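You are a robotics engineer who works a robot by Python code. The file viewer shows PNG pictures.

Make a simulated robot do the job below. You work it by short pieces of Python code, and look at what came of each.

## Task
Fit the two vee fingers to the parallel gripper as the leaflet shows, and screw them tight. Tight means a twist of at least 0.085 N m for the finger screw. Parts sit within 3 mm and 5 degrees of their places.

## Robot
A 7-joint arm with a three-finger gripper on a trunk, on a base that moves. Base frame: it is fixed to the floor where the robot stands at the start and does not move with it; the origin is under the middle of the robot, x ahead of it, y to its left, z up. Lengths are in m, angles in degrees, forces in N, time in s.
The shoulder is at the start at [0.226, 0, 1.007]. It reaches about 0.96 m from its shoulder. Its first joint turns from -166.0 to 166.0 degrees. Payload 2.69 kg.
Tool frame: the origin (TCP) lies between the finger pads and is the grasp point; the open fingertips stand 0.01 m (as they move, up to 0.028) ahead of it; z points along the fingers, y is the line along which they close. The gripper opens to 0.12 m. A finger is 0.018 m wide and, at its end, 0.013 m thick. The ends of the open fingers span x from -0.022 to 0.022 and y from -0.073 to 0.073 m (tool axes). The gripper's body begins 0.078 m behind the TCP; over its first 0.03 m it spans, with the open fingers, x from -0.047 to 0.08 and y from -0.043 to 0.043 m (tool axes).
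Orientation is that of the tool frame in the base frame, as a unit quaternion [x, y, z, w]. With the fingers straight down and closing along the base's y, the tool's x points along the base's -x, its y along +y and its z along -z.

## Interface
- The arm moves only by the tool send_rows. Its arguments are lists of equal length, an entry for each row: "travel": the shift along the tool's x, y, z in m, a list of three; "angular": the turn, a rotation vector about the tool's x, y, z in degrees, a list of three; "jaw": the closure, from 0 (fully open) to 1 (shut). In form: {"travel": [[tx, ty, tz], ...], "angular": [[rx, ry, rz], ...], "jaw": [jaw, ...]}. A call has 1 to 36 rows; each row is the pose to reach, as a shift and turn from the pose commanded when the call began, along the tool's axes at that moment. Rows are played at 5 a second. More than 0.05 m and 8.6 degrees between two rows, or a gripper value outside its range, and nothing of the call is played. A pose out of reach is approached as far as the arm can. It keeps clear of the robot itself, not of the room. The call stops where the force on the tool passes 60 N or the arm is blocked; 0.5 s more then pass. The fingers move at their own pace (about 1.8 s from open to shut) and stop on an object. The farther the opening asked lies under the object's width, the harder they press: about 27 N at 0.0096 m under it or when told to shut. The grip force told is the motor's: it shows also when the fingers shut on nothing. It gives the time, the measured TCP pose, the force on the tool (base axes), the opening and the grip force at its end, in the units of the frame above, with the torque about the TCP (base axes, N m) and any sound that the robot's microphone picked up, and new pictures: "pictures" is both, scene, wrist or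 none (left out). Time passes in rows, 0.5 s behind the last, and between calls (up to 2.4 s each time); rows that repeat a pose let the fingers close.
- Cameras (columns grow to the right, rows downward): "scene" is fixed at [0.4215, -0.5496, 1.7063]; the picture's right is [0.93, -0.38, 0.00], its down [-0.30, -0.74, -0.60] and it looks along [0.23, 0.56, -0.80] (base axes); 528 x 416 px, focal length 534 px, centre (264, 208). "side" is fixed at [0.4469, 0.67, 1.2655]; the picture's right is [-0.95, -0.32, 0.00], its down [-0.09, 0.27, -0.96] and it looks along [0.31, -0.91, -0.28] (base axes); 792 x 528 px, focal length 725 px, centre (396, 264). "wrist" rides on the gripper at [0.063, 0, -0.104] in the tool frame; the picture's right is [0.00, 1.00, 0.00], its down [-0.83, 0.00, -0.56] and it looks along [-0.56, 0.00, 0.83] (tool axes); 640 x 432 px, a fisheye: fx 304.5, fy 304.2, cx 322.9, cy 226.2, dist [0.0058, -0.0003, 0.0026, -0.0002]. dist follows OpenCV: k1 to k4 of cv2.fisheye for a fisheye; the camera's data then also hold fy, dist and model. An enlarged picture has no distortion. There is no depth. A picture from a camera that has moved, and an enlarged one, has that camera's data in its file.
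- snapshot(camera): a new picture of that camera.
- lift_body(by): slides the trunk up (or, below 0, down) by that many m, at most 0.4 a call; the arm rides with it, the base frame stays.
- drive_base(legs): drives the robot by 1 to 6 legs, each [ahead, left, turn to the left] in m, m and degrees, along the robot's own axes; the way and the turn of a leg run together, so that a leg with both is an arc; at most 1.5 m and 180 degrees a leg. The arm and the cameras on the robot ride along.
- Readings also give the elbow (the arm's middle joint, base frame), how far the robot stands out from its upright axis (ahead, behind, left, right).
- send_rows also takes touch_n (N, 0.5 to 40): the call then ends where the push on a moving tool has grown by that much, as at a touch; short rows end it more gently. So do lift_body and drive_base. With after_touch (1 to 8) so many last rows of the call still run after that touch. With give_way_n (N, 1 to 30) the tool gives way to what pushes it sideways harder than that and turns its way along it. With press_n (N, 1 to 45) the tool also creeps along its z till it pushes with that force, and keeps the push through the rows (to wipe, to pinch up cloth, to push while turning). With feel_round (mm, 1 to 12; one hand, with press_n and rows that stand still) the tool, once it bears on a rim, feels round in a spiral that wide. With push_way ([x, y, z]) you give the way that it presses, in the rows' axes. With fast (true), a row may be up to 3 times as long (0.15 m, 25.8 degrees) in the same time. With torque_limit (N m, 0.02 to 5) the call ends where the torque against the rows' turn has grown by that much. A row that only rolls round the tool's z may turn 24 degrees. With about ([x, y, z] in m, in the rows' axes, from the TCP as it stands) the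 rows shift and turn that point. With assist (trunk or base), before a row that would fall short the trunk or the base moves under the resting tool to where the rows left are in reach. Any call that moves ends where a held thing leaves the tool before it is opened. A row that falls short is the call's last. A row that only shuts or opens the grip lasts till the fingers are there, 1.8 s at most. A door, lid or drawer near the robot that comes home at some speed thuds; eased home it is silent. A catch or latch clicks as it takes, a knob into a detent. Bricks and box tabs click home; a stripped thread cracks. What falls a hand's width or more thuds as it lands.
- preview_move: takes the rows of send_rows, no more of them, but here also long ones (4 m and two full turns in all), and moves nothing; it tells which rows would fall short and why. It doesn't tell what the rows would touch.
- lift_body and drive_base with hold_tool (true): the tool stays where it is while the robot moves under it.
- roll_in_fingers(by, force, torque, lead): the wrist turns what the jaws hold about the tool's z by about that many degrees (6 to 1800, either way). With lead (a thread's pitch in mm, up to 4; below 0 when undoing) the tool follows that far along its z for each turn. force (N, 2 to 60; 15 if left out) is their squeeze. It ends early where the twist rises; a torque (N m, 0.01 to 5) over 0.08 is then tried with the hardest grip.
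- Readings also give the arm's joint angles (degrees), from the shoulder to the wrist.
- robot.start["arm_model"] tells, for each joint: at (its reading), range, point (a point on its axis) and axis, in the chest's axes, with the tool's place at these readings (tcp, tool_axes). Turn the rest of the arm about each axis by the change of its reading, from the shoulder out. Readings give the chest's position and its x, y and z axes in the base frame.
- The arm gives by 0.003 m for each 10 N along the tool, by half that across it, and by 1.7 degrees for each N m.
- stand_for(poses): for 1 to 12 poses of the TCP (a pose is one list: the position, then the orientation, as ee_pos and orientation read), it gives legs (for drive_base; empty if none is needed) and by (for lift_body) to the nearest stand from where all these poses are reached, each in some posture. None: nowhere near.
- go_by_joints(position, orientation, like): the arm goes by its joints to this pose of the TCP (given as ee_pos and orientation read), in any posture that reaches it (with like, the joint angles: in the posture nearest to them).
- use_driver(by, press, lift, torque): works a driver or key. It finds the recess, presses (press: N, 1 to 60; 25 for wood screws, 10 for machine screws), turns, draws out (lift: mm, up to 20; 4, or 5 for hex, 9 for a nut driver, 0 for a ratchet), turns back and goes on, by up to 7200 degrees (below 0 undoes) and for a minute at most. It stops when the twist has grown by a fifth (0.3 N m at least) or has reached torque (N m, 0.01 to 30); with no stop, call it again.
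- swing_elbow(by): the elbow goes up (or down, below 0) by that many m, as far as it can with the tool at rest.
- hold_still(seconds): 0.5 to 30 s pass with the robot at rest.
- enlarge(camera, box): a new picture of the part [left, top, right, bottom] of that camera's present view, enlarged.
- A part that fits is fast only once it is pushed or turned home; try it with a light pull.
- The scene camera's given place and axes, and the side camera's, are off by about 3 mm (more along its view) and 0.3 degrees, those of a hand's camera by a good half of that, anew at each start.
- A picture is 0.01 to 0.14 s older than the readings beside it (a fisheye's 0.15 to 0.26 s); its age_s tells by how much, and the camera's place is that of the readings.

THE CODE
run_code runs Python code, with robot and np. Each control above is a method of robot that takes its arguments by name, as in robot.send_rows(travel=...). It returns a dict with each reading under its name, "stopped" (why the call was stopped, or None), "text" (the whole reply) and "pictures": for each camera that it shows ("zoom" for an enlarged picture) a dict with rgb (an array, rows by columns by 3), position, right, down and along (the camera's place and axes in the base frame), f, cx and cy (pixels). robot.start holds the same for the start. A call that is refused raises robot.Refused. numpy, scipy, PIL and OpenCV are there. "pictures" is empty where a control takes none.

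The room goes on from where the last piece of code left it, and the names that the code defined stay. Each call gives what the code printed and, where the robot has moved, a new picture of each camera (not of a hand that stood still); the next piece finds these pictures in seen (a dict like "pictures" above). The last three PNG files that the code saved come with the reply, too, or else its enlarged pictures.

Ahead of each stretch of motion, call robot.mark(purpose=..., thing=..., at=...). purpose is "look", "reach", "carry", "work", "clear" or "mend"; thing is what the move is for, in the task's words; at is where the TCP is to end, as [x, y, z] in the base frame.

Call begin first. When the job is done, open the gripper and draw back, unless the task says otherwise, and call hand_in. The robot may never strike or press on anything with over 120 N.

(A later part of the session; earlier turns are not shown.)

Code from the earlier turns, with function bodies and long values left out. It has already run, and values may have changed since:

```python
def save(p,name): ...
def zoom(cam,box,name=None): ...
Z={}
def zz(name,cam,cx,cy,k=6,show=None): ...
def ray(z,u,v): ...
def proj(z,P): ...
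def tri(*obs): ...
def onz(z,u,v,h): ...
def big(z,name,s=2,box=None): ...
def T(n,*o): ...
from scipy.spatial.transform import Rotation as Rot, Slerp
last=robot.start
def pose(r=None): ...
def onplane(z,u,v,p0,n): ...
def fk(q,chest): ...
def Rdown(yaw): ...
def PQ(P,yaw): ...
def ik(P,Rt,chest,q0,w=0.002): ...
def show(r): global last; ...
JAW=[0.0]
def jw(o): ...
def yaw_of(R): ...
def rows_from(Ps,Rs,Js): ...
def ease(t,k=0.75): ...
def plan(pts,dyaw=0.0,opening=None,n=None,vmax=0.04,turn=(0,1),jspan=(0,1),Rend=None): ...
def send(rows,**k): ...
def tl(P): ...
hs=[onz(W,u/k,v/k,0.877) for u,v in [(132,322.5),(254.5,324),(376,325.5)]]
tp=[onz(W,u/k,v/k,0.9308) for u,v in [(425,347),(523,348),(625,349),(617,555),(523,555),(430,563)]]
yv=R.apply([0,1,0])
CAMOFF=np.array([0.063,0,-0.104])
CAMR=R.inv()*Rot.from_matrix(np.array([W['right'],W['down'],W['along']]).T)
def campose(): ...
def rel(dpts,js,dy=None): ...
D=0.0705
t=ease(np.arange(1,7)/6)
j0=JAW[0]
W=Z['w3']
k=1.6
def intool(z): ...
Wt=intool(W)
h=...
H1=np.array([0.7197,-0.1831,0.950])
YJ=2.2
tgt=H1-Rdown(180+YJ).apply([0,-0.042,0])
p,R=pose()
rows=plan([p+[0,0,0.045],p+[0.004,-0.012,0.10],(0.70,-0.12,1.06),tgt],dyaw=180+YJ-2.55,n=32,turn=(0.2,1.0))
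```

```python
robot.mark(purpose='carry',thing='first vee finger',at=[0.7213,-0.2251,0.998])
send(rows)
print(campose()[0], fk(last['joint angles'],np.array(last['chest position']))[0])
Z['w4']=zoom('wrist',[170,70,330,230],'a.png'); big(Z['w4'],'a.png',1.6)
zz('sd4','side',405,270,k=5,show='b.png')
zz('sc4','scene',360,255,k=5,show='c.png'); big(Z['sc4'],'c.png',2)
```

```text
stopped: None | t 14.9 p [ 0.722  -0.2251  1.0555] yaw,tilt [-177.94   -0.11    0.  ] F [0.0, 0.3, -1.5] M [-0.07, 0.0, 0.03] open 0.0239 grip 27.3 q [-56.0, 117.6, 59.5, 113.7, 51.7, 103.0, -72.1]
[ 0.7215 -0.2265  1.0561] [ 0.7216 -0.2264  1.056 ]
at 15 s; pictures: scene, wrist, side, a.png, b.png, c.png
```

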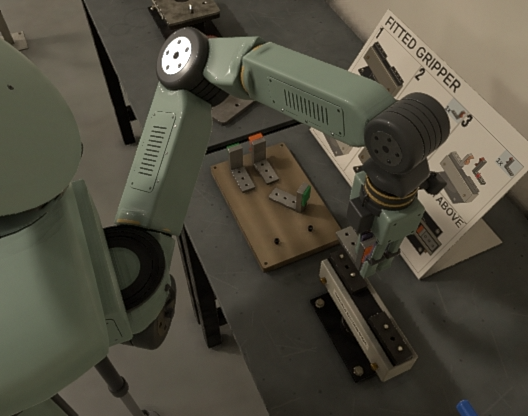

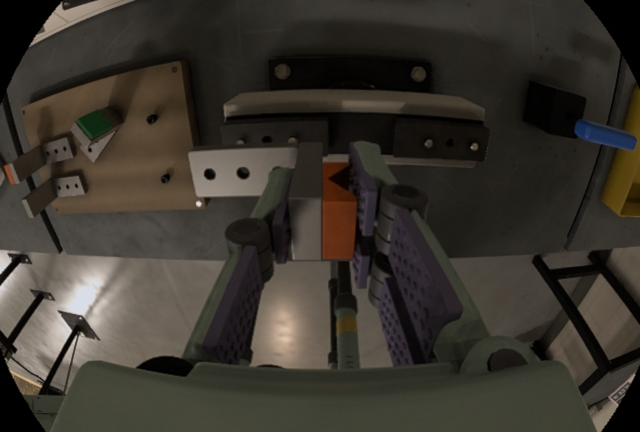

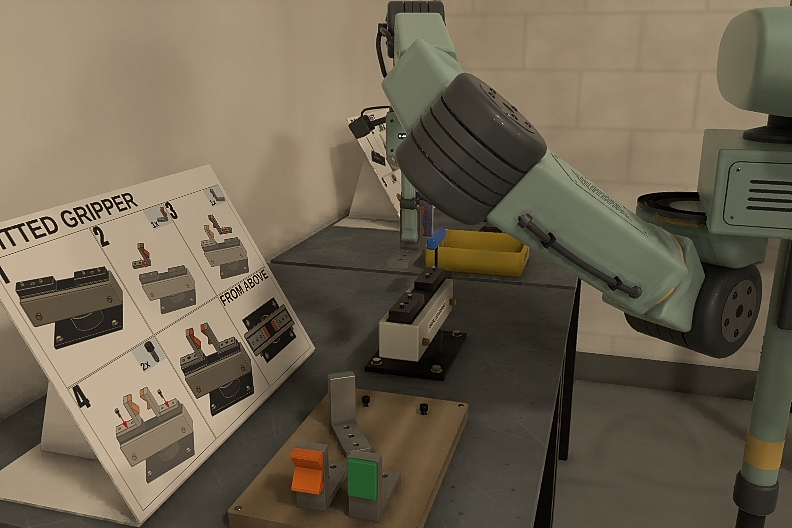

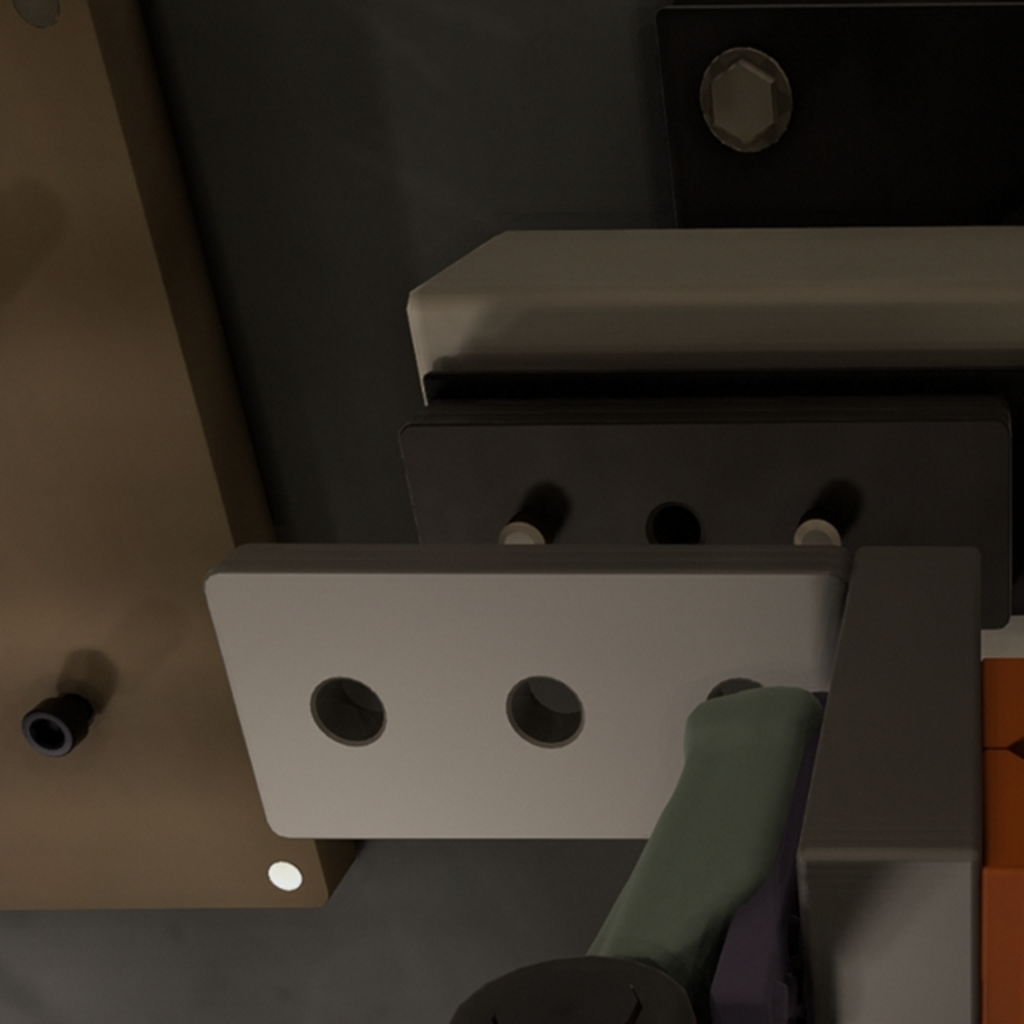

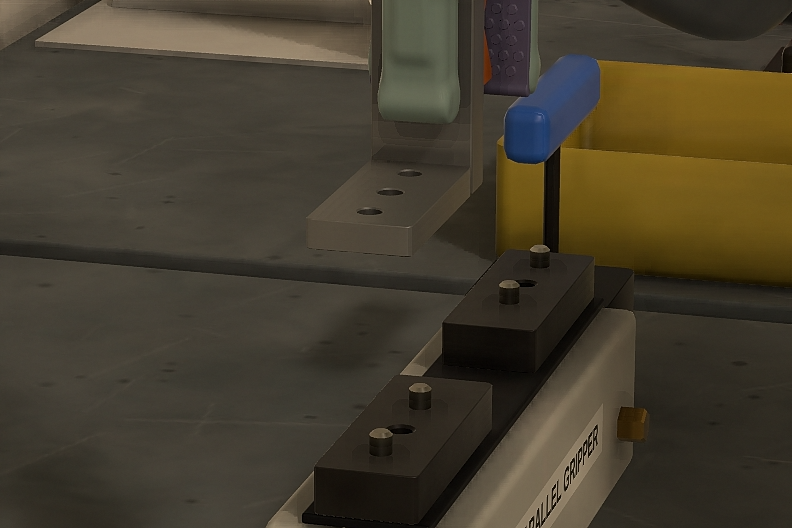

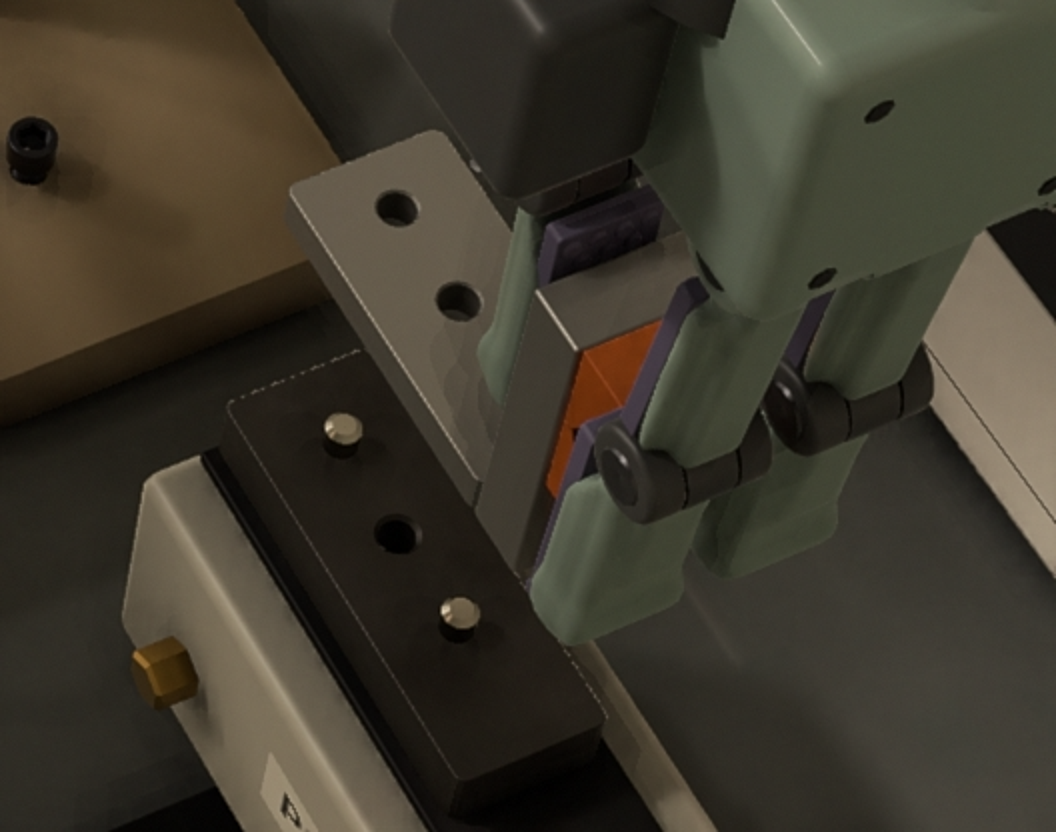

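```python
S,C,W=Z['sd4'],Z['sc4'],Z['w4']; k=1.6
fo=T('foot outer',(S,369.5,211),(C,397.5/2,208/2))
fm=T('foot mid',(S,390,192),(C,458.5/2,301/2))
po=T('pin o',(S,380.5,431.5),(C,343/2,426/2))
ph=T('hole',(S,401,429),(C,398/2,535/2))
pi_=T('pin i',(S,420,386),(C,460/2,610/2))
print('fixed diff',po-fo,ph-fm)
Wt=intool(W)
print('foot',onz(Wt,348.5/k,711.5/k,0.040),onz(Wt,545.5/k,712/k,0.040))
for dz in (-0.001,0,0.001):
    zt=0.040+(fo[2]-po[2])+dz
    a,b,c=onz(Wt,521.5/k,546/k,zt),onz(Wt,817/k,543/k,zt),onz(Wt,673.5/k,528/k,zt+0.0055)
    print(zt,a,b,c,np.linalg.norm(a-b))
Z['w4b']=zoom('wrist',[395,110,495,180],'a.png')
Z['w4k']=zoom('wrist',[515,70,640,170],'b.png')
Z['w4s']=zoom('wrist',[120,100,210,200],'c.png')
```

```text
foot outer [ 0.7212 -0.1624  1.0149] [0.5, 0.5]
foot mid [ 0.722  -0.1814  1.0148] [0.52, 0.52]
pin o [ 0.7186 -0.1645  0.9557] [0.81, 0.81]
hole [ 0.7194 -0.1838  0.95  ] [0.66, 0.66]
pin i [ 0.72   -0.2027  0.9556] [0.81, 0.81]
fixed diff [-0.0027 -0.0021 -0.0592] [-0.0026 -0.0024 -0.0648]
foot [-0.0003 -0.0603  0.04  ] [-0.0002 -0.0414  0.04  ]
0.09820980118504716 [-0.0031 -0.0579  0.0982] [-0.0025 -0.0204  0.0982] [-0.0024 -0.0394  0.1037] 0.037559923944933356
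0.09920980118504716 [-0.0034 -0.0582  0.0992] [-0.0029 -0.0205  0.0992] [-0.0028 -0.0396  0.1047] 0.03774567124167573
0.10020980118504716 [-0.0038 -0.0585  0.1002] [-0.0032 -0.0206  0.1002] [-0.0031 -0.0398  0.1057] 0.037931418538418096
at 15 s; pictures: a.png, b.png, c.png
```

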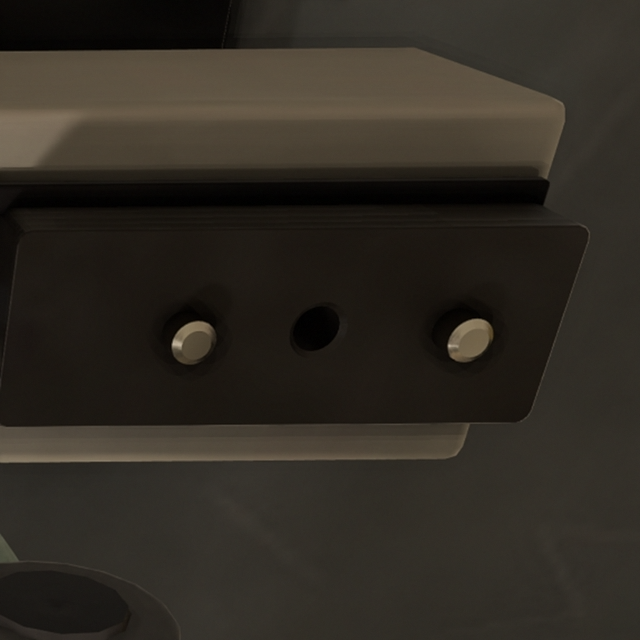

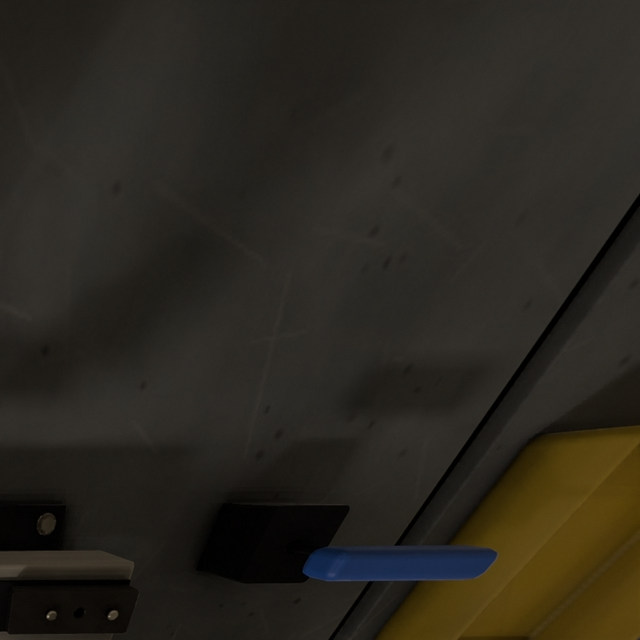

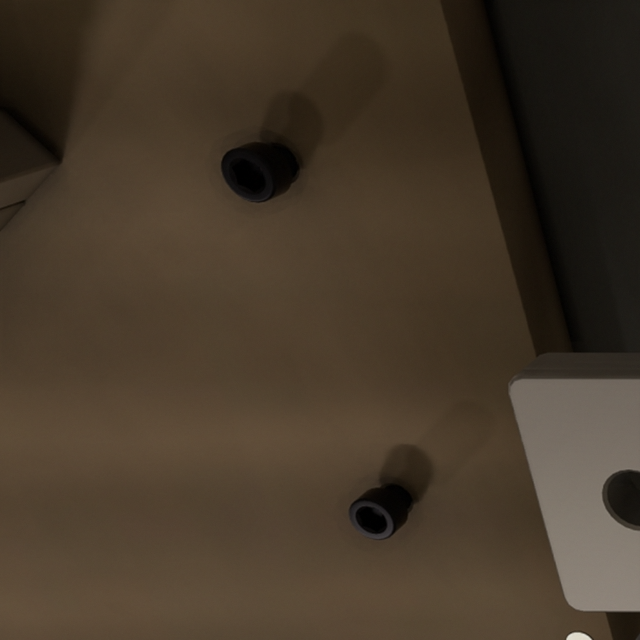

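```python
Wb=intool(Z['w4b'])
c,d=onz(Wb,194,342,0.0996),onz(Wb,470,340,0.0996); a=onz(Wt,521.5/k,546/k,0.0992)
print(c,d,np.degrees(np.arctan2(d[0]-a[0],d[1]-a[1])))
print('jaw edge',onz(Wt,420/k,424/k,0.1047),onz(Wb,575,224,0.105),'foot edge',onz(Wt,225/k,573/k,0.04),onz(Wt,825/k,573/k,0.04))
t=ease(np.arange(1,6)/5); s=np.clip(t*1.5,0,1)
rows=rel([[-0.0028*b,0.002*b,0.0485*a] for a,b in zip(t,s)],[JAW[0]]*5)
send(rows)
Z['w5']=zoom('wrist',[170,90,330,250],'a.png'); big(Z['w5'],'a.png',1.6)
zz('sd5','side',405,297,k=6,show='b.png')
zz('sc5','scene',348,268,k=6,show='c.png'); big(Z['sc5'],'c.png',2)
```

```text
[-0.0014  0.0769  0.0996] [-0.0009  0.1146  0.0996] 0.8459830464896319
jaw edge [ 0.0102 -0.0702  0.1047] [0.0132 0.1268 0.105 ] foot edge [ 0.0133 -0.0687  0.04  ] [ 0.0136 -0.0139  0.04  ]
 stopped: None | t 16.3 p [ 0.7176 -0.2278  1.0086] yaw,tilt [-177.94    0.     -0.  ] F [-0.9, 0.9, -1.3] M [0.0, -0.02, 0.0] open 0.0239 grip 26.6 q [-56.3, 114.1, 63.3, 120.0, 55.6, 98.7, -74.3]
at 16 s; pictures: scene, wrist, side, a.png, b.png, c.png
```

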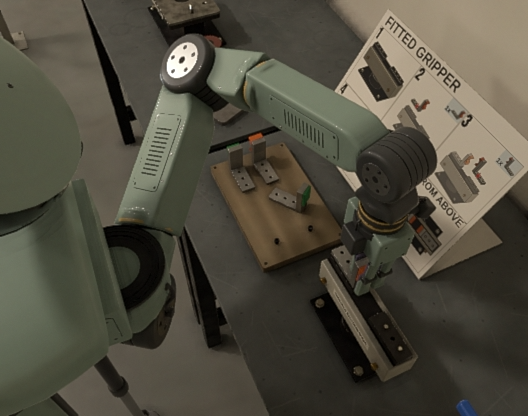

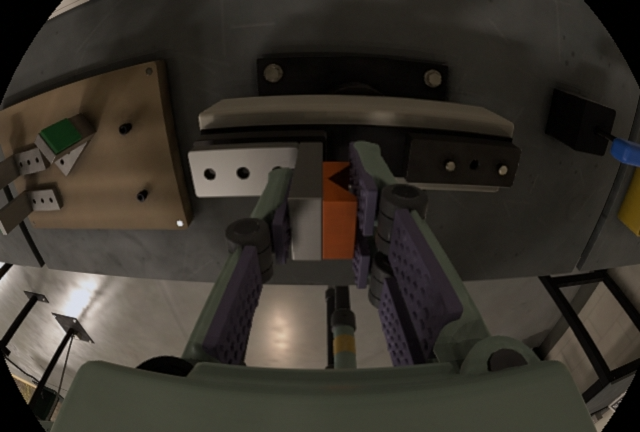

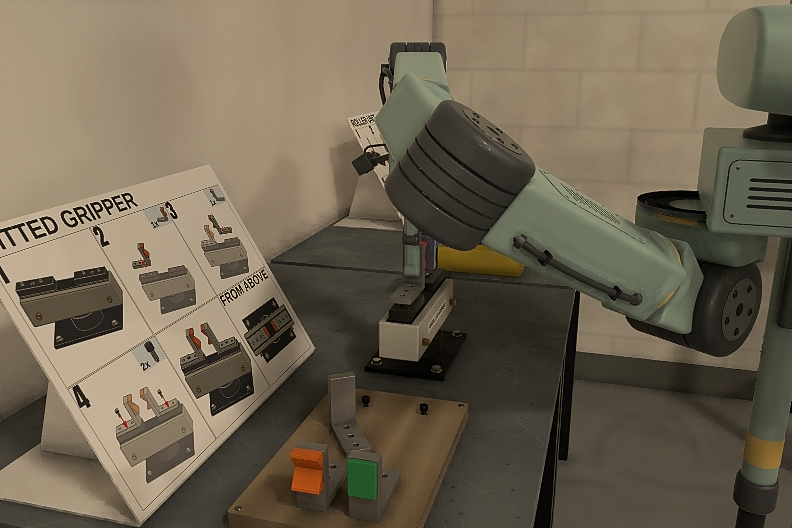

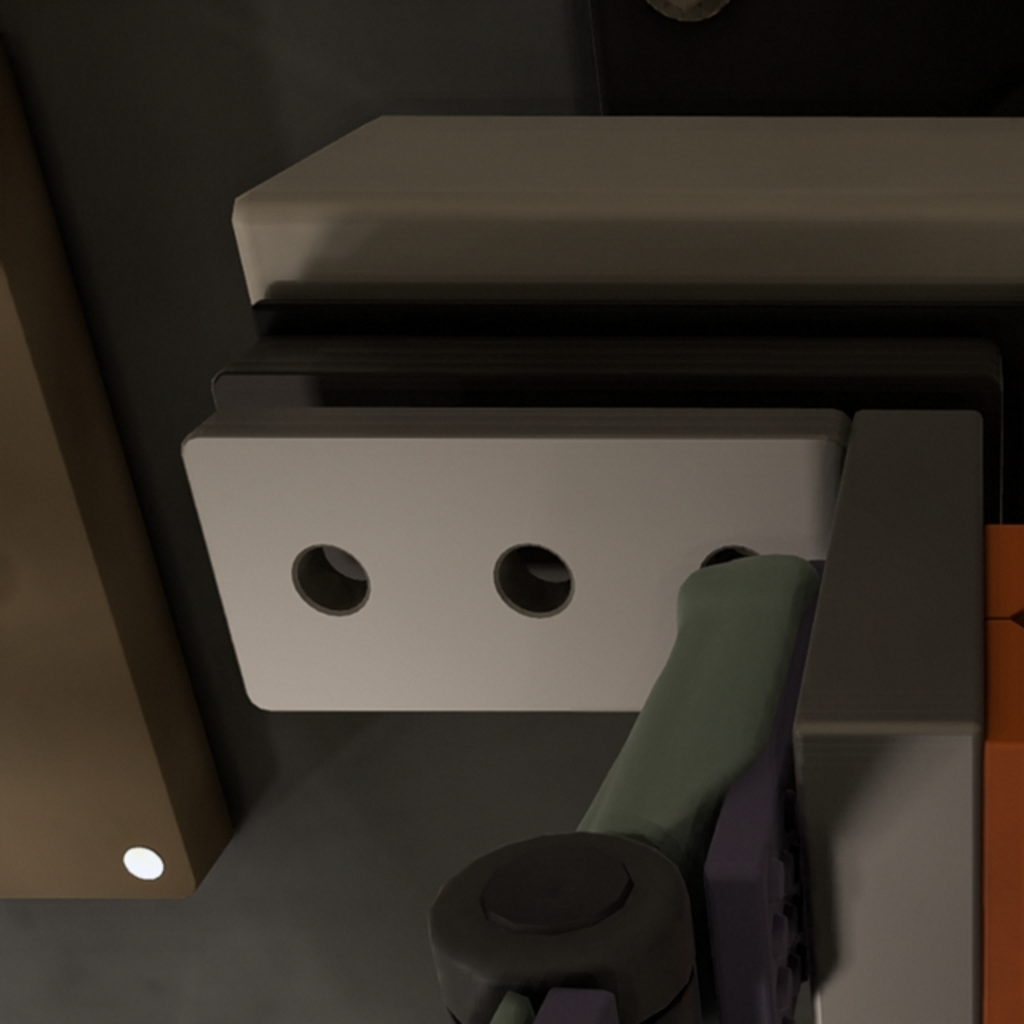

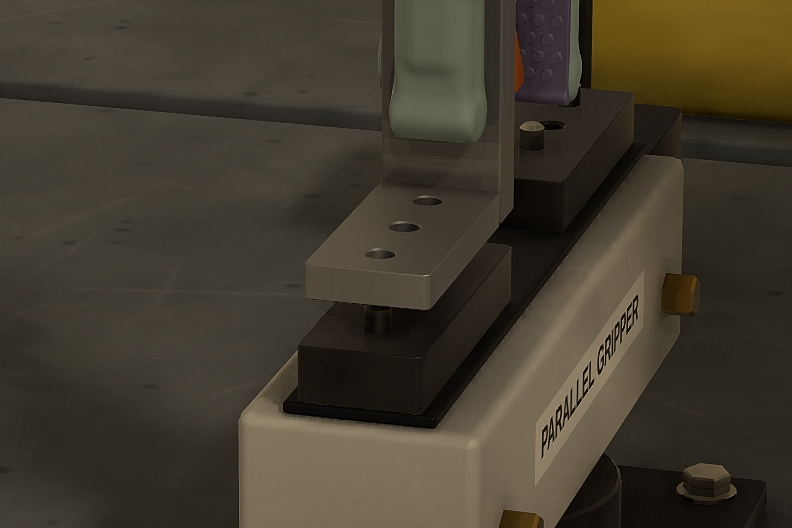

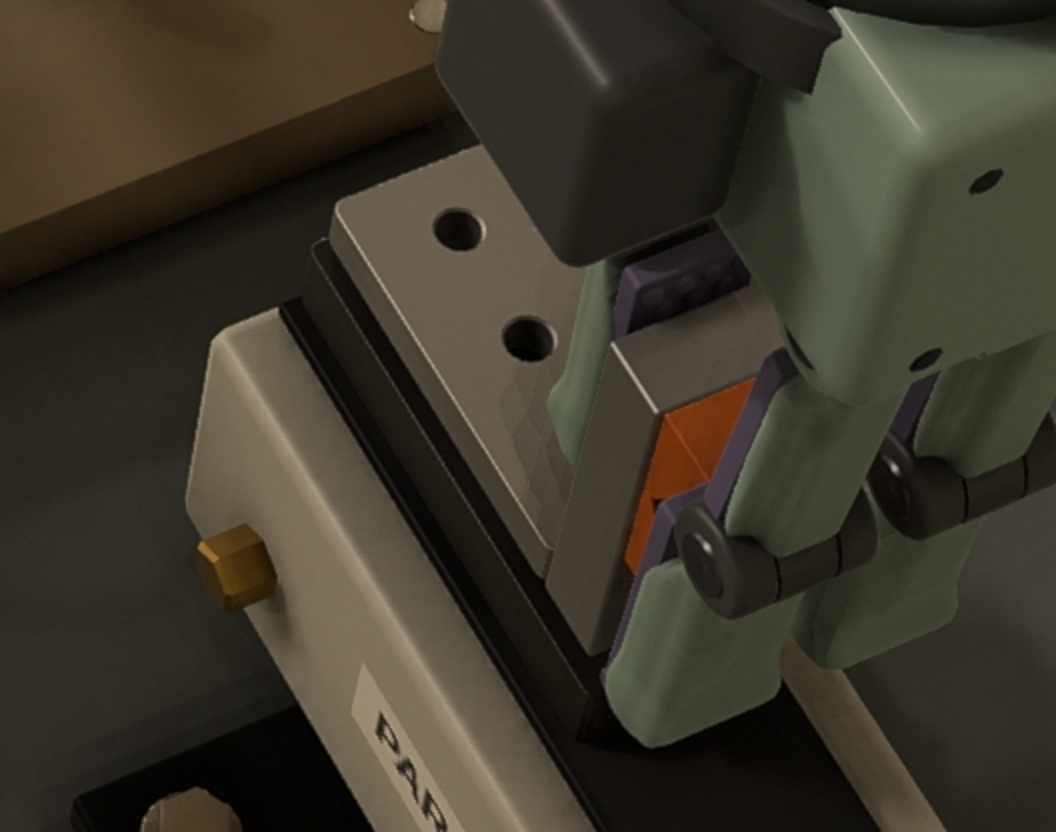

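```python
S,C,W=Z['sd5'],Z['sc5'],Z['w5']; Wt=intool(W)
fo=T('foot outer',(S,379.5,253.5),(C,460/2,229/2))
fm=T('foot mid',(S,404,227),(C,530/2,338.5/2))
print('diff',po-fo,ph-fm)
zt=0.04+fo[2]-0.950
print('jaw edge',onz(Wt,235/k,372/k,zt),onz(Wt,980/k,376/k,zt),'foot edge',onz(Wt,205/k,437/k,0.04),onz(Wt,825/k,439/k,0.04))
```

```text
foot outer [ 0.7184 -0.1647  0.9669] [0.62, 0.62]
foot mid [ 0.7191 -0.1838  0.9668] [0.57, 0.57]
diff [ 0.0002  0.0002 -0.0112] [ 0.0003 -0.     -0.0168]
jaw edge [ 0.0139 -0.0721  0.0569] [0.0139 0.0001 0.0569] foot edge [ 0.0133 -0.0686  0.04  ] [ 0.0134 -0.0136  0.04  ]
at 16 s; pictures: none, as the robot has not moved
```

```python
zs=[0.002,0.004,0.006,0.0075,0.009,0.0102,0.0114]
rows=rel([[0.0003,0,z] for z in zs],[JAW[0]]*len(zs))
r=send(rows,touch_n=6); print(r['text'])
Z['w6']=zoom('wrist',[170,90,330,250],'a.png'); big(Z['w6'],'a.png',1.6)
zz('sd6','side',405,297,k=6,show='b.png')
```

```text
time_s: 18.4 stopped: stopped in row 7: the force on the tool changed by as much as was asked; the commanded pose now lies on the row's line, as far along as the tool got | t 18.4 p [ 0.719  -0.2276  0.9997] yaw,tilt [-177.94   -0.11    0.  ] F [0.2, 0.2, 0.2] M [-0.05, -0.04, 0.0] open 0.0239 grip 26.3 q [-56.4, 113.6, 64.2, 120.8, 56.5, 97.9, -74.5]
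time_s: 18.4
ee_pos: [0.719, -0.2276, 0.9997]
orientation: [1.0, 0.018, 0.001, 0.0]
ft_force: [0.2, 0.2, 0.2]
moment: [-0.05, -0.04, 0.0]
opening: 0.0239
grip_force: 26.3
joint angles: [-56.4, 113.6, 64.2, 120.8, 56.5, 97.9, -74.5]
elbow: [0.585, 0.098, 1.1654]
joints allow a turn about the tool's z of: [250.0, -100.0]
trunk travel left (down, up): [-0.585, 0.028]
robot x, y, heading: [0.1518, -0.1513, 0.2]
stands out: [0.655, 0.306, 0.317, 0.306]
chest position: [0.2775, -0.1513, 1.0073]
chest axes: [[1.0, 0.0, 0.0], [0.0, 1.0, 0.0], [0.0, 0.0, 1.0]]
stopped in row 7: the force on the tool changed by as much as was asked; the commanded pose now lies on the row's line, as far along as the tool got
at 18 s; pictures: scene, wrist, side, a.png, b.png
```

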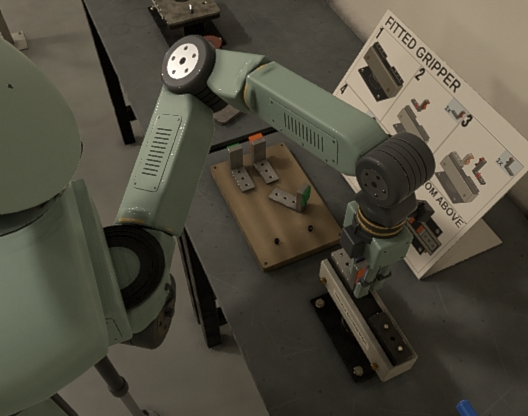

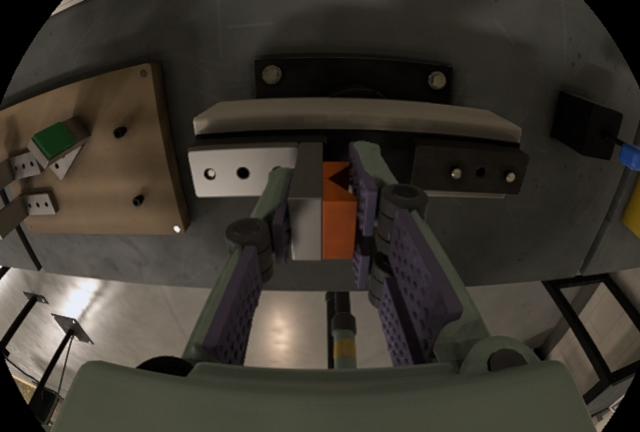

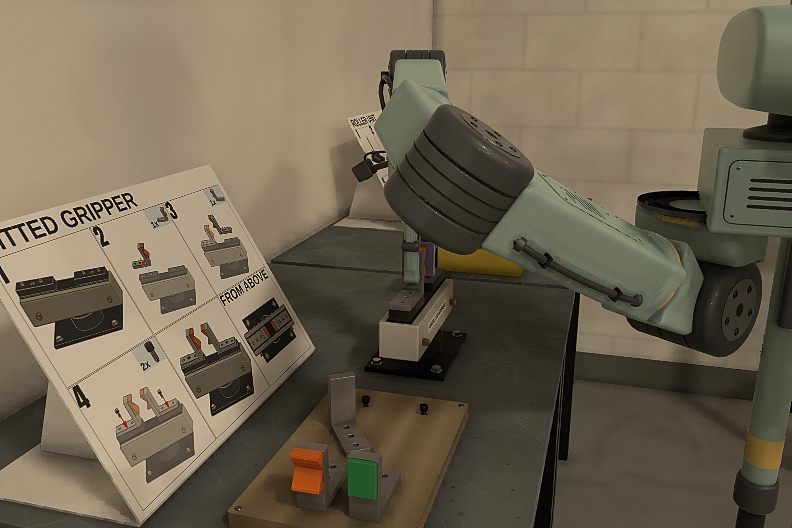

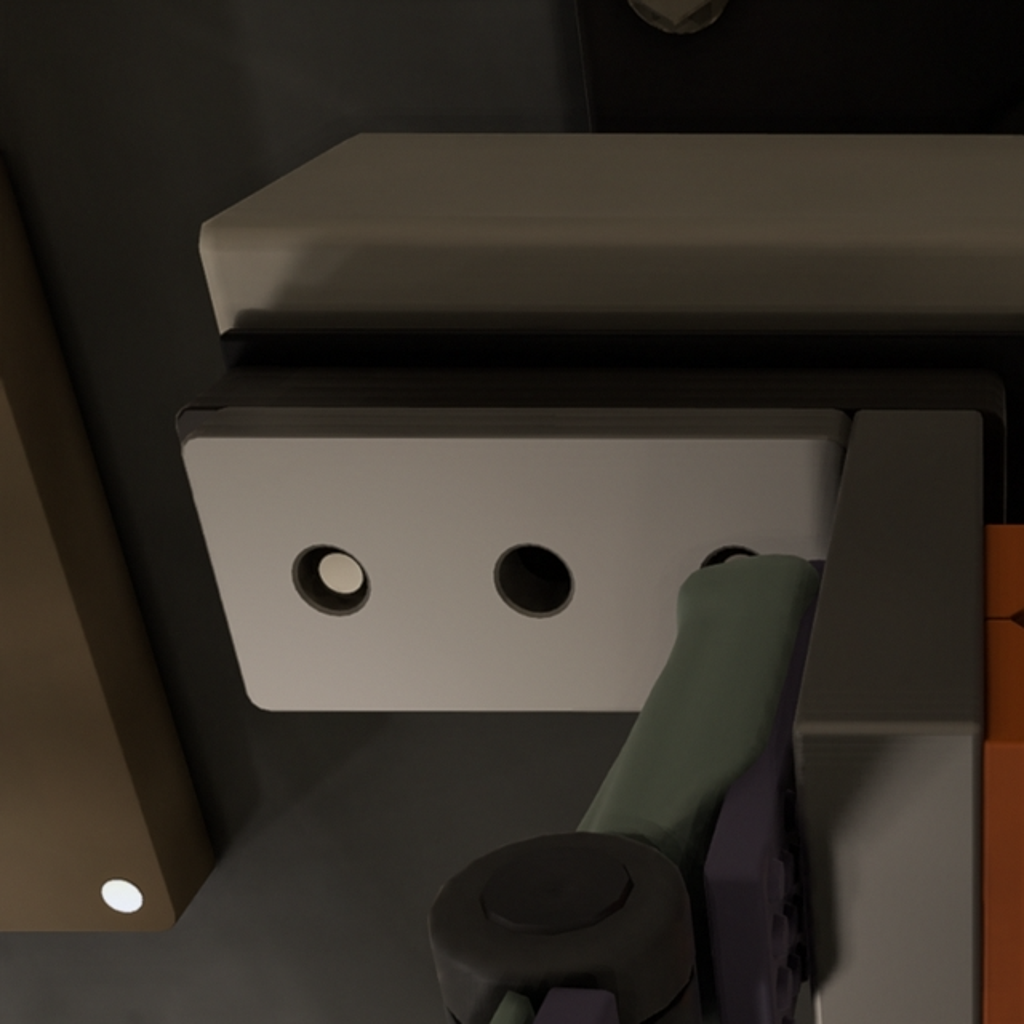

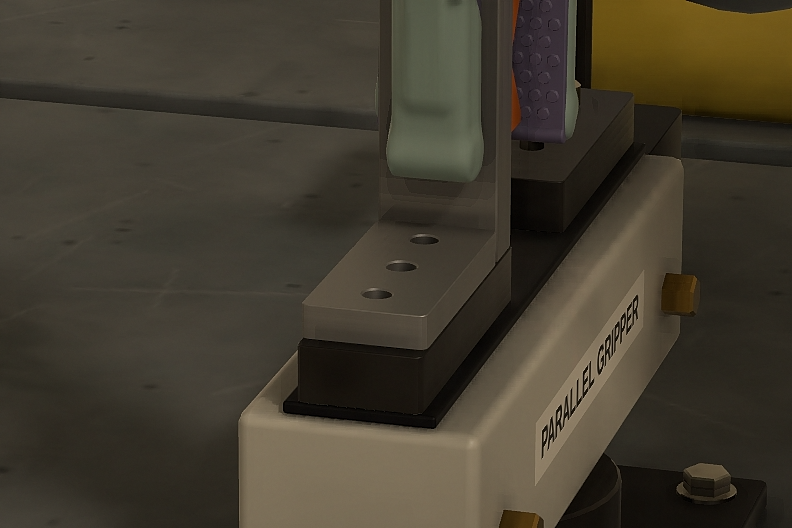

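```python
p,R=pose()
robot.mark(purpose='clear',thing='first vee finger',at=[0.719,-0.2277,1.055])
t=ease(np.arange(1,4)/3,0.4)
send(rel([[0,0,0]]+[[0,0,-0.056*a] for a in t],[jw(0.040)]+[jw(0.046)]*3))
robot.mark(purpose='reach',thing='second vee finger',at=[0.698,0.1596,0.917])
rows=plan([(0.716,-0.15,1.06),(0.703,0.08,1.01),(0.698,0.1596,0.987)],dyaw=2.0,opening=0.046)
pv=robot.preview_move(**rows)['text']; print(pv)
if 'every row' in pv:
    send(rows)
    print(campose()[0])
    Z['w7']=zoom('wrist',[260,80,460,280],'a.png'); big(Z['w7'],'a.png',1.6)
    zz('sd7','side',405,297,k=6,show='b.png')
```

```text
stopped: None | t 20.1 p [ 0.7171 -0.2273  1.0557] yaw,tilt [-177.94   -0.11    0.  ] F [0.1, -0.3, -0.9] M [0.04, -0.03, -0.02] open 0.0464 grip 0.2 q [-56.0, 117.3, 59.2, 114.5, 51.6, 102.9, -72.7]
every row is in reach
 stopped: None | t 23.3 p [0.6966 0.1589 0.9887] yaw,tilt [-175.99    0.      0.11] F [0.5, -0.7, 0.1] M [0.0, -0.01, 0.05] open 0.0464 grip 0.1 q [-99.8, 106.6, 69.8, 104.7, 68.1, 104.3, -14.6]
[0.6969 0.159  0.9887]
at 23 s; pictures: scene, wrist, side, a.png, b.png
```

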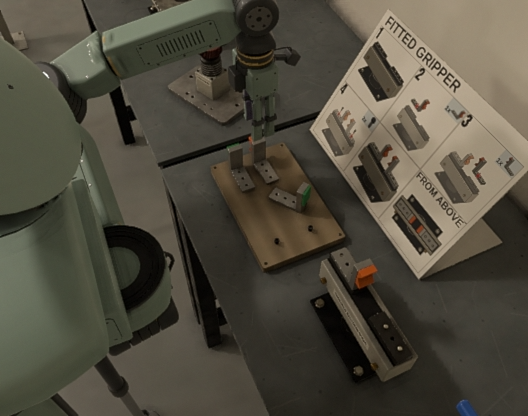

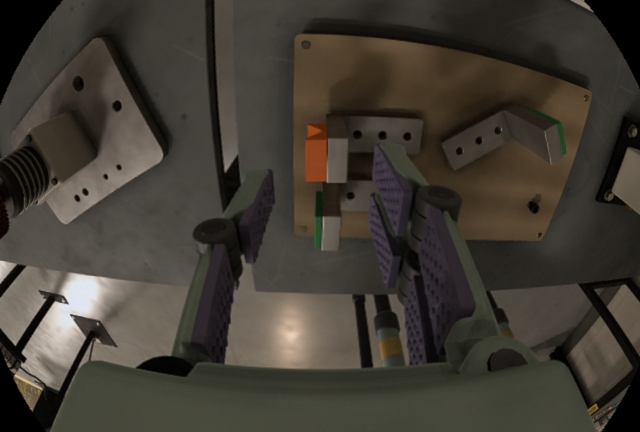

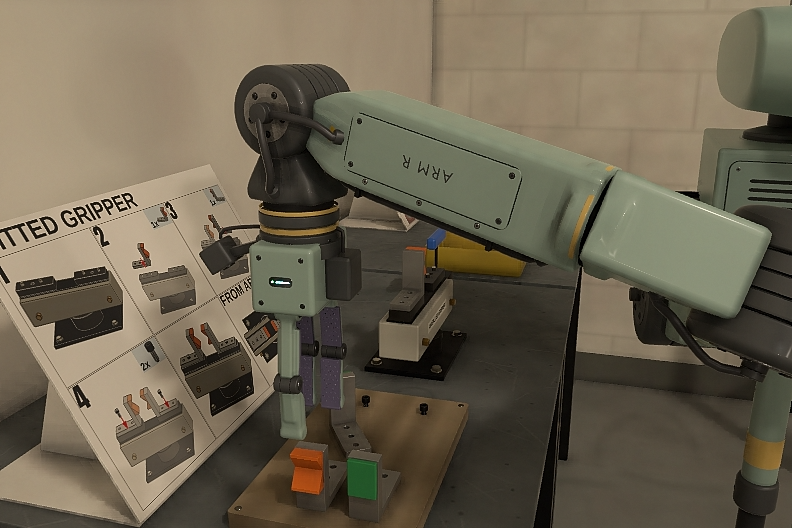

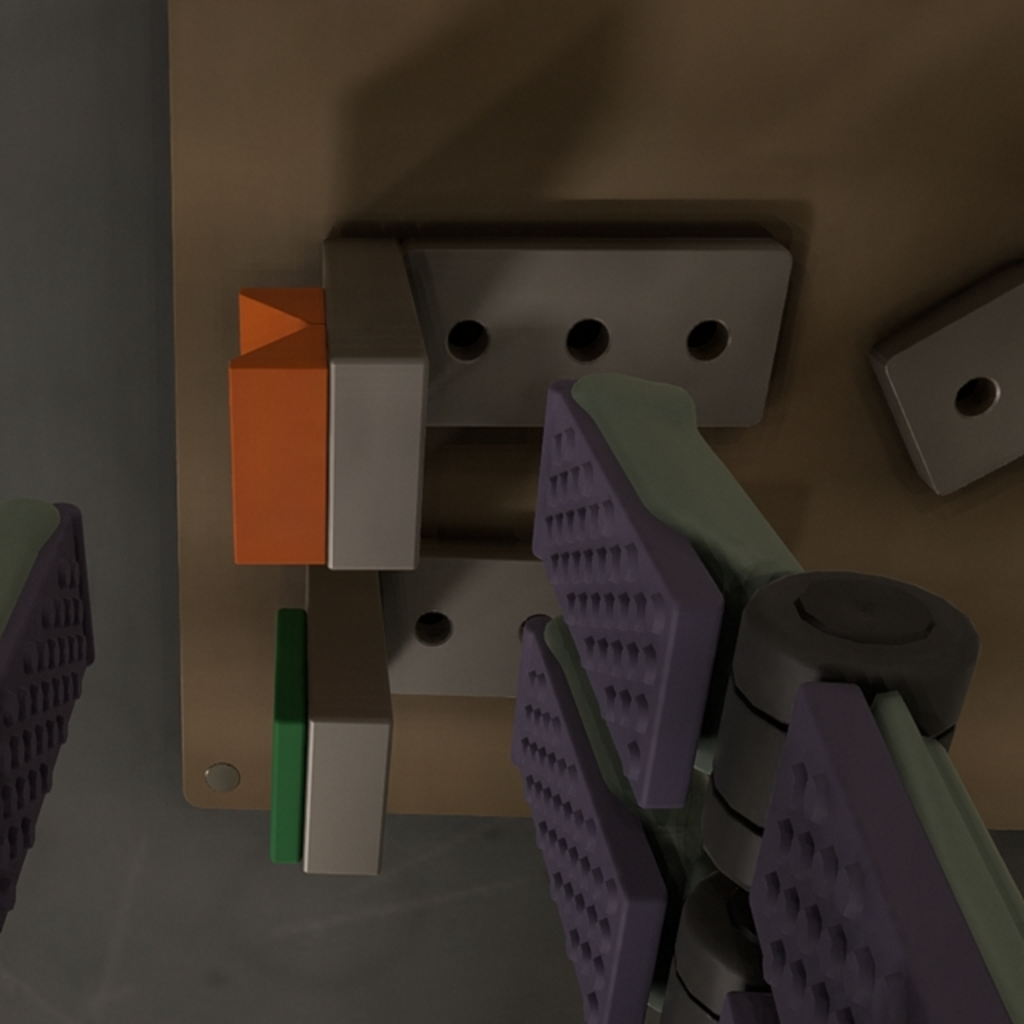

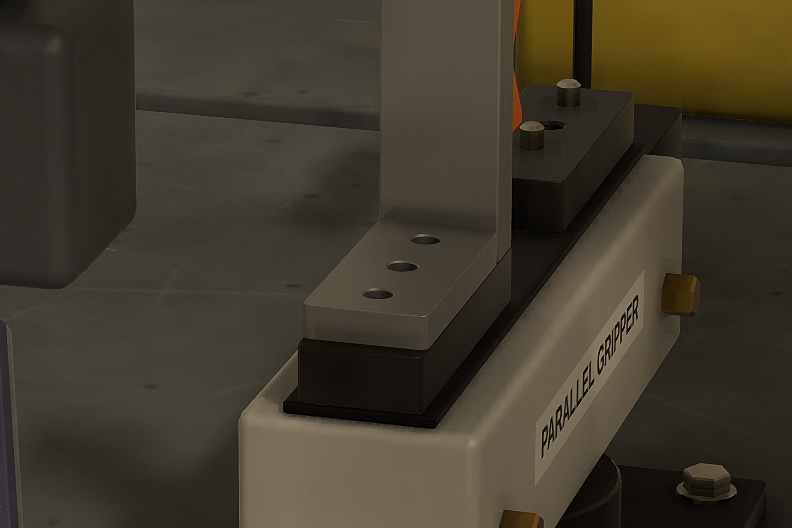

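```python
Wt=intool(Z['w7'])
for h in (0.111,0.112):
    hs=[onz(Wt,u/k,v/k,h) for u,v in [(468,340.5),(588,340),(709,339.5)]]; print(np.array(hs),np.linalg.norm(hs[0]-hs[2]))
    print(np.array([onz(Wt,u/k,v/k,h-0.054) for u,v in [(230,361),(329,360),(427,360),(420,569),(328,569),(235,563)]]))
```

```text
[[-0.0006  0.0256  0.111 ]
 [-0.0004  0.0445  0.111 ]
 [-0.0002  0.0636  0.111 ]] 0.03800058407575166
[[ 0.0128 -0.009   0.057 ]
 [ 0.013   0.0028  0.057 ]
 [ 0.0131  0.0145  0.057 ]
 [-0.0143  0.015   0.057 ]
 [-0.0143  0.003   0.057 ]
 [-0.0135 -0.0091  0.057 ]]
[[-0.0009  0.0257  0.112 ]
 [-0.0007  0.0447  0.112 ]
 [-0.0005  0.0639  0.112 ]] 0.03817733097842957
[[ 0.0125 -0.0091  0.058 ]
 [ 0.0127  0.0028  0.058 ]
 [ 0.0128  0.0145  0.058 ]
 [-0.0148  0.0151  0.058 ]
 [-0.0148  0.0031  0.058 ]
 [-0.014  -0.0091  0.058 ]]
at 23 s; pictures: none, as the robot has not moved
```

```python
D=0.0712
t=ease(np.arange(1,7)/6); s=np.clip(t*3,0,1)
j0=JAW[0]
pts=[[-0.0004*b,0.0028*b,D*a] for a,b in zip(t,s)]
send(rel(pts+[pts[-1]]*2,[j0,j0,j0,j0,jw(0.041),jw(0.036),jw(0.011),jw(0.011)]))
Z['w8']=zoom('wrist',[260,100,480,320],'a.png'); big(Z['w8'],'a.png',1.6)
print(campose()[0])
```

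```text
stopped: None | t 25.7 p [0.6979 0.157  0.9174] yaw,tilt [-175.76    0.11   -0.  ] F [-0.3, -0.4, 0.5] M [0.02, 0.01, -0.03] open 0.0238 grip 26.7 q [-100.8, 101.6, 76.0, 110.6, 74.1, 98.8, -16.7]
[0.6969 0.1574 0.9162]
at 26 s; pictures: scene, wrist, side, a.png
```

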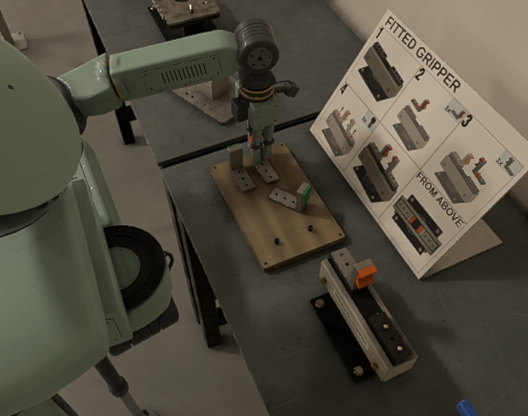

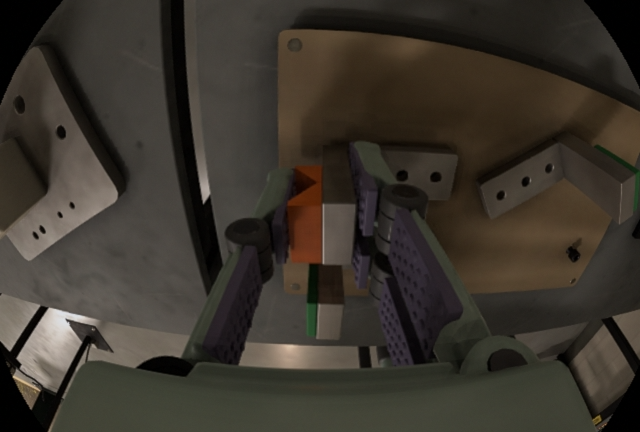

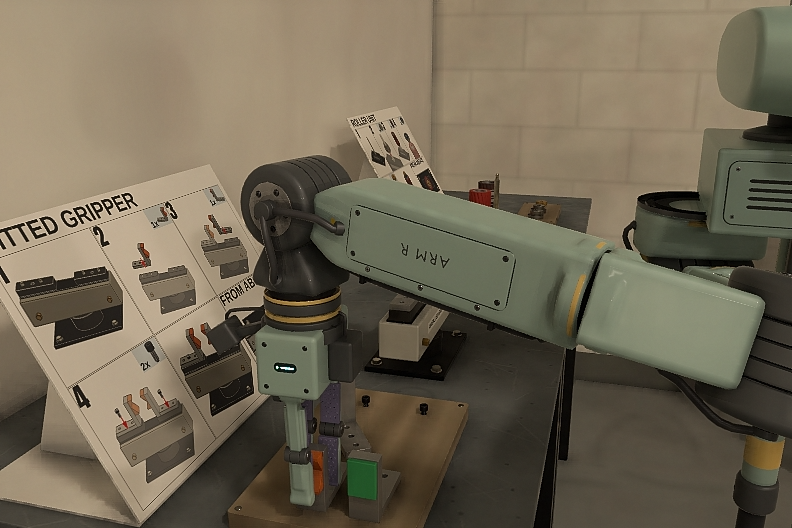

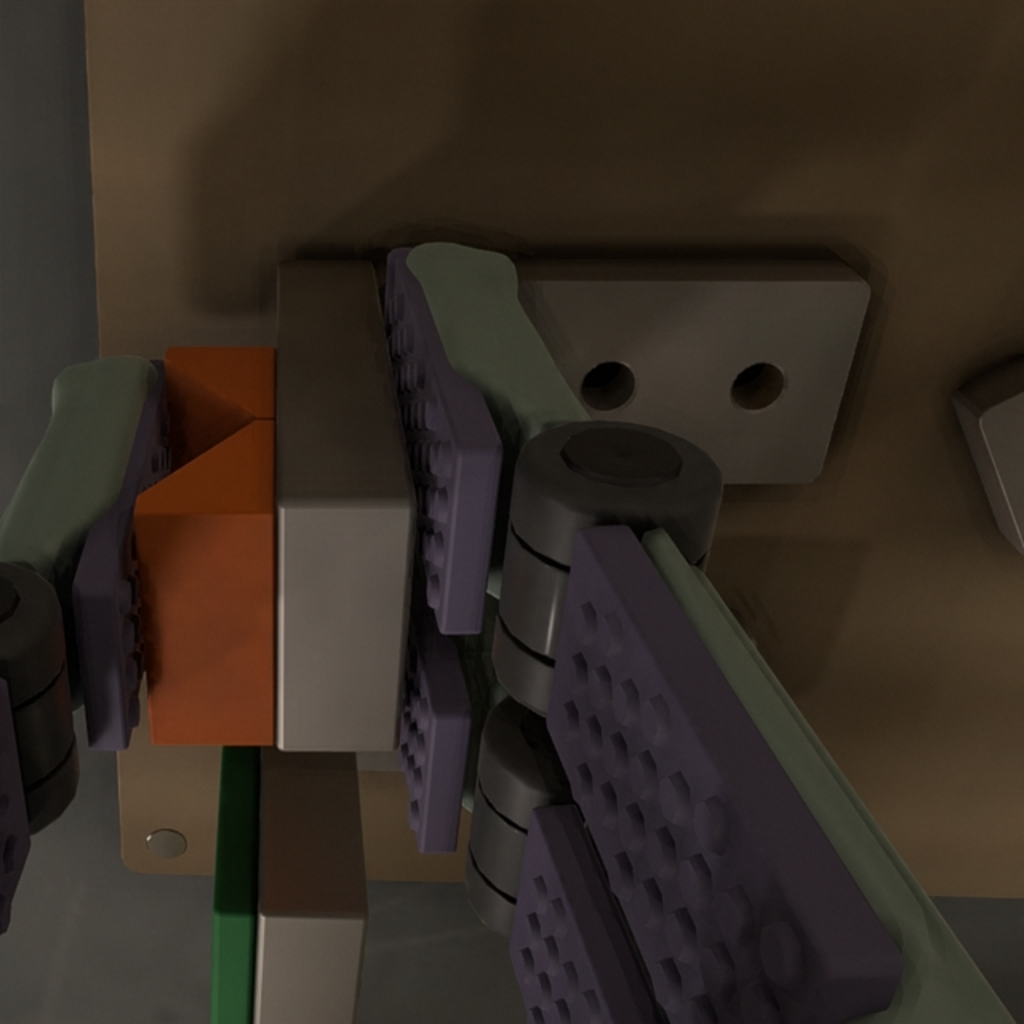

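```python
Wt=intool(Z['w8'])
for h in (0.039,0.040):
    a,b=onz(Wt,608.5/k,385.5/k,h),onz(Wt,760/k,385.5/k,h); print(h,a,b,np.linalg.norm(a-b))
def best():
    """average of the noisy pose readings"""
    global last
    pc,Rc=campose(); p,R=pose()
    pf=fk(last['joint angles'],np.array(last['chest position']))[0]
    last=dict(last); last['ee_pos']=((pc+p+pf)/3).tolist()
    last['orientation']=Rot.from_quat([R.as_quat(),Rc.as_quat()]).mean().as_quat().tolist()
    return pose()
p,R=best(); print(p,yaw_of(R))
tgt=np.array([0.7245,-0.3203,0])-Rdown(180+YJ).apply([-0.001,0.042,0]); tgt[2]=1.014
rows=plan([p+[0,0,0.04],p+[0.001,-0.012,0.085],(0.708,-0.05,1.072),(0.718,-0.20,1.082),(tgt[0],tgt[1]+0.006,1.068),(tgt[0],tgt[1],1.04),tgt],dyaw=(180+YJ-yaw_of(R)+180)%360-180,n=24)
pv=robot.preview_move(**rows)['text']; print(tgt,pv)
print(np.array([p+R.apply(x) for x in rows['travel']]))
```

```text
0.039 [-0.0007  0.0422  0.039 ] [-0.0006  0.0613  0.039 ] 0.019129998654462774
0.04 [-0.0012  0.0424  0.04  ] [-0.0011  0.0617  0.04  ] 0.01926377486882964
[0.6979 0.157  0.9166] -175.7961221937006
[ 0.7239 -0.2783  1.014 ] every row is in reach
[[ 0.6979  0.157   0.9248]
 [ 0.6979  0.157   0.9372]
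 [ 0.6979  0.157   0.9533]
 [ 0.6981  0.1552  0.9728]
 [ 0.6987  0.1487  0.9943]
 [ 0.6996  0.1336  1.0142]
 [ 0.7007  0.1107  1.0293]
 [ 0.7019  0.084   1.0413]
 [ 0.7031  0.0548  1.0511]
 [ 0.7045  0.0238  1.0592]
 [ 0.7059 -0.0082  1.0659]
 [ 0.7075 -0.0409  1.0709]
 [ 0.7094 -0.0738  1.0745]
 [ 0.7114 -0.1063  1.0776]
 [ 0.7135 -0.1382  1.0799]
 [ 0.7157 -0.1689  1.0814]
 [ 0.7179 -0.1982  1.082 ]
 [ 0.7201 -0.2255  1.0805]
 [ 0.7223 -0.2503  1.0767]
 [ 0.7239 -0.2713  1.069 ]
 [ 0.7239 -0.2774  1.0507]
 [ 0.7239 -0.2783  1.0346]
 [ 0.7239 -0.2783  1.0222]
 [ 0.7239 -0.2783  1.014 ]]
at 26 s; pictures: scene, wrist, side
```

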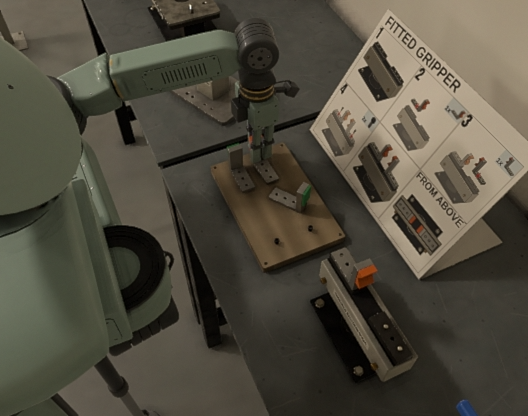

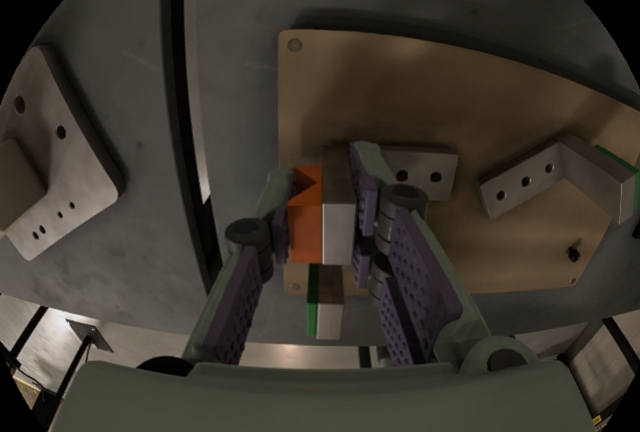

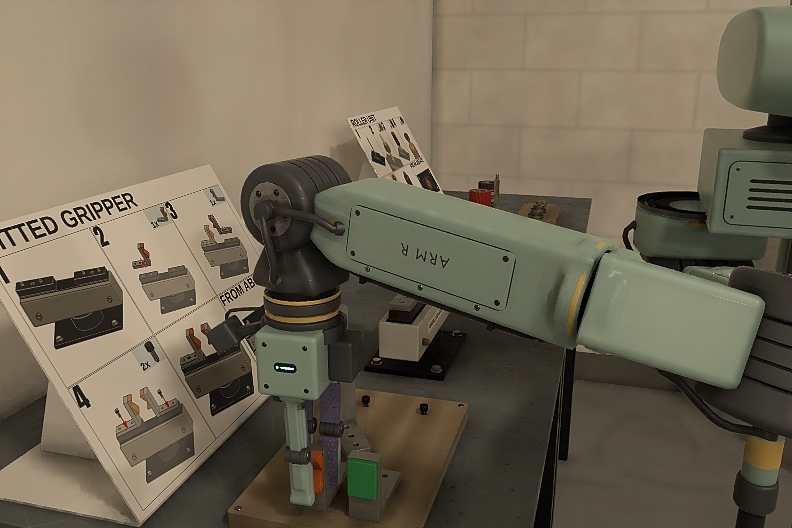

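```python
robot.mark(purpose='carry',thing='second vee finger',at=[0.7239,-0.2783,0.999])
send(rows)
print(best()[0])
Z['w9']=zoom('wrist',[330,90,490,250],'a.png'); big(Z['w9'],'a.png',1.6)
zz('sd9','side',425,270,k=6,show='b.png')
zz('sc9','scene',390,335,k=6,show='c.png'); big(Z['sc9'],'c.png',2)
```

```text
stopped: None | t 30.9 p [ 0.723  -0.2779  1.0115] yaw,tilt [-177.71    0.11   -0.12] F [0.4, -0.1, -1.1] M [-0.02, -0.04, -0.01] open 0.0238 grip 26.6 q [-46.0, 113.2, 64.4, 116.4, 57.3, 100.4, -81.0]
[ 0.7232 -0.2775  1.012 ]
at 31 s; pictures: scene, wrist, side, a.png, b.png, c.png
```

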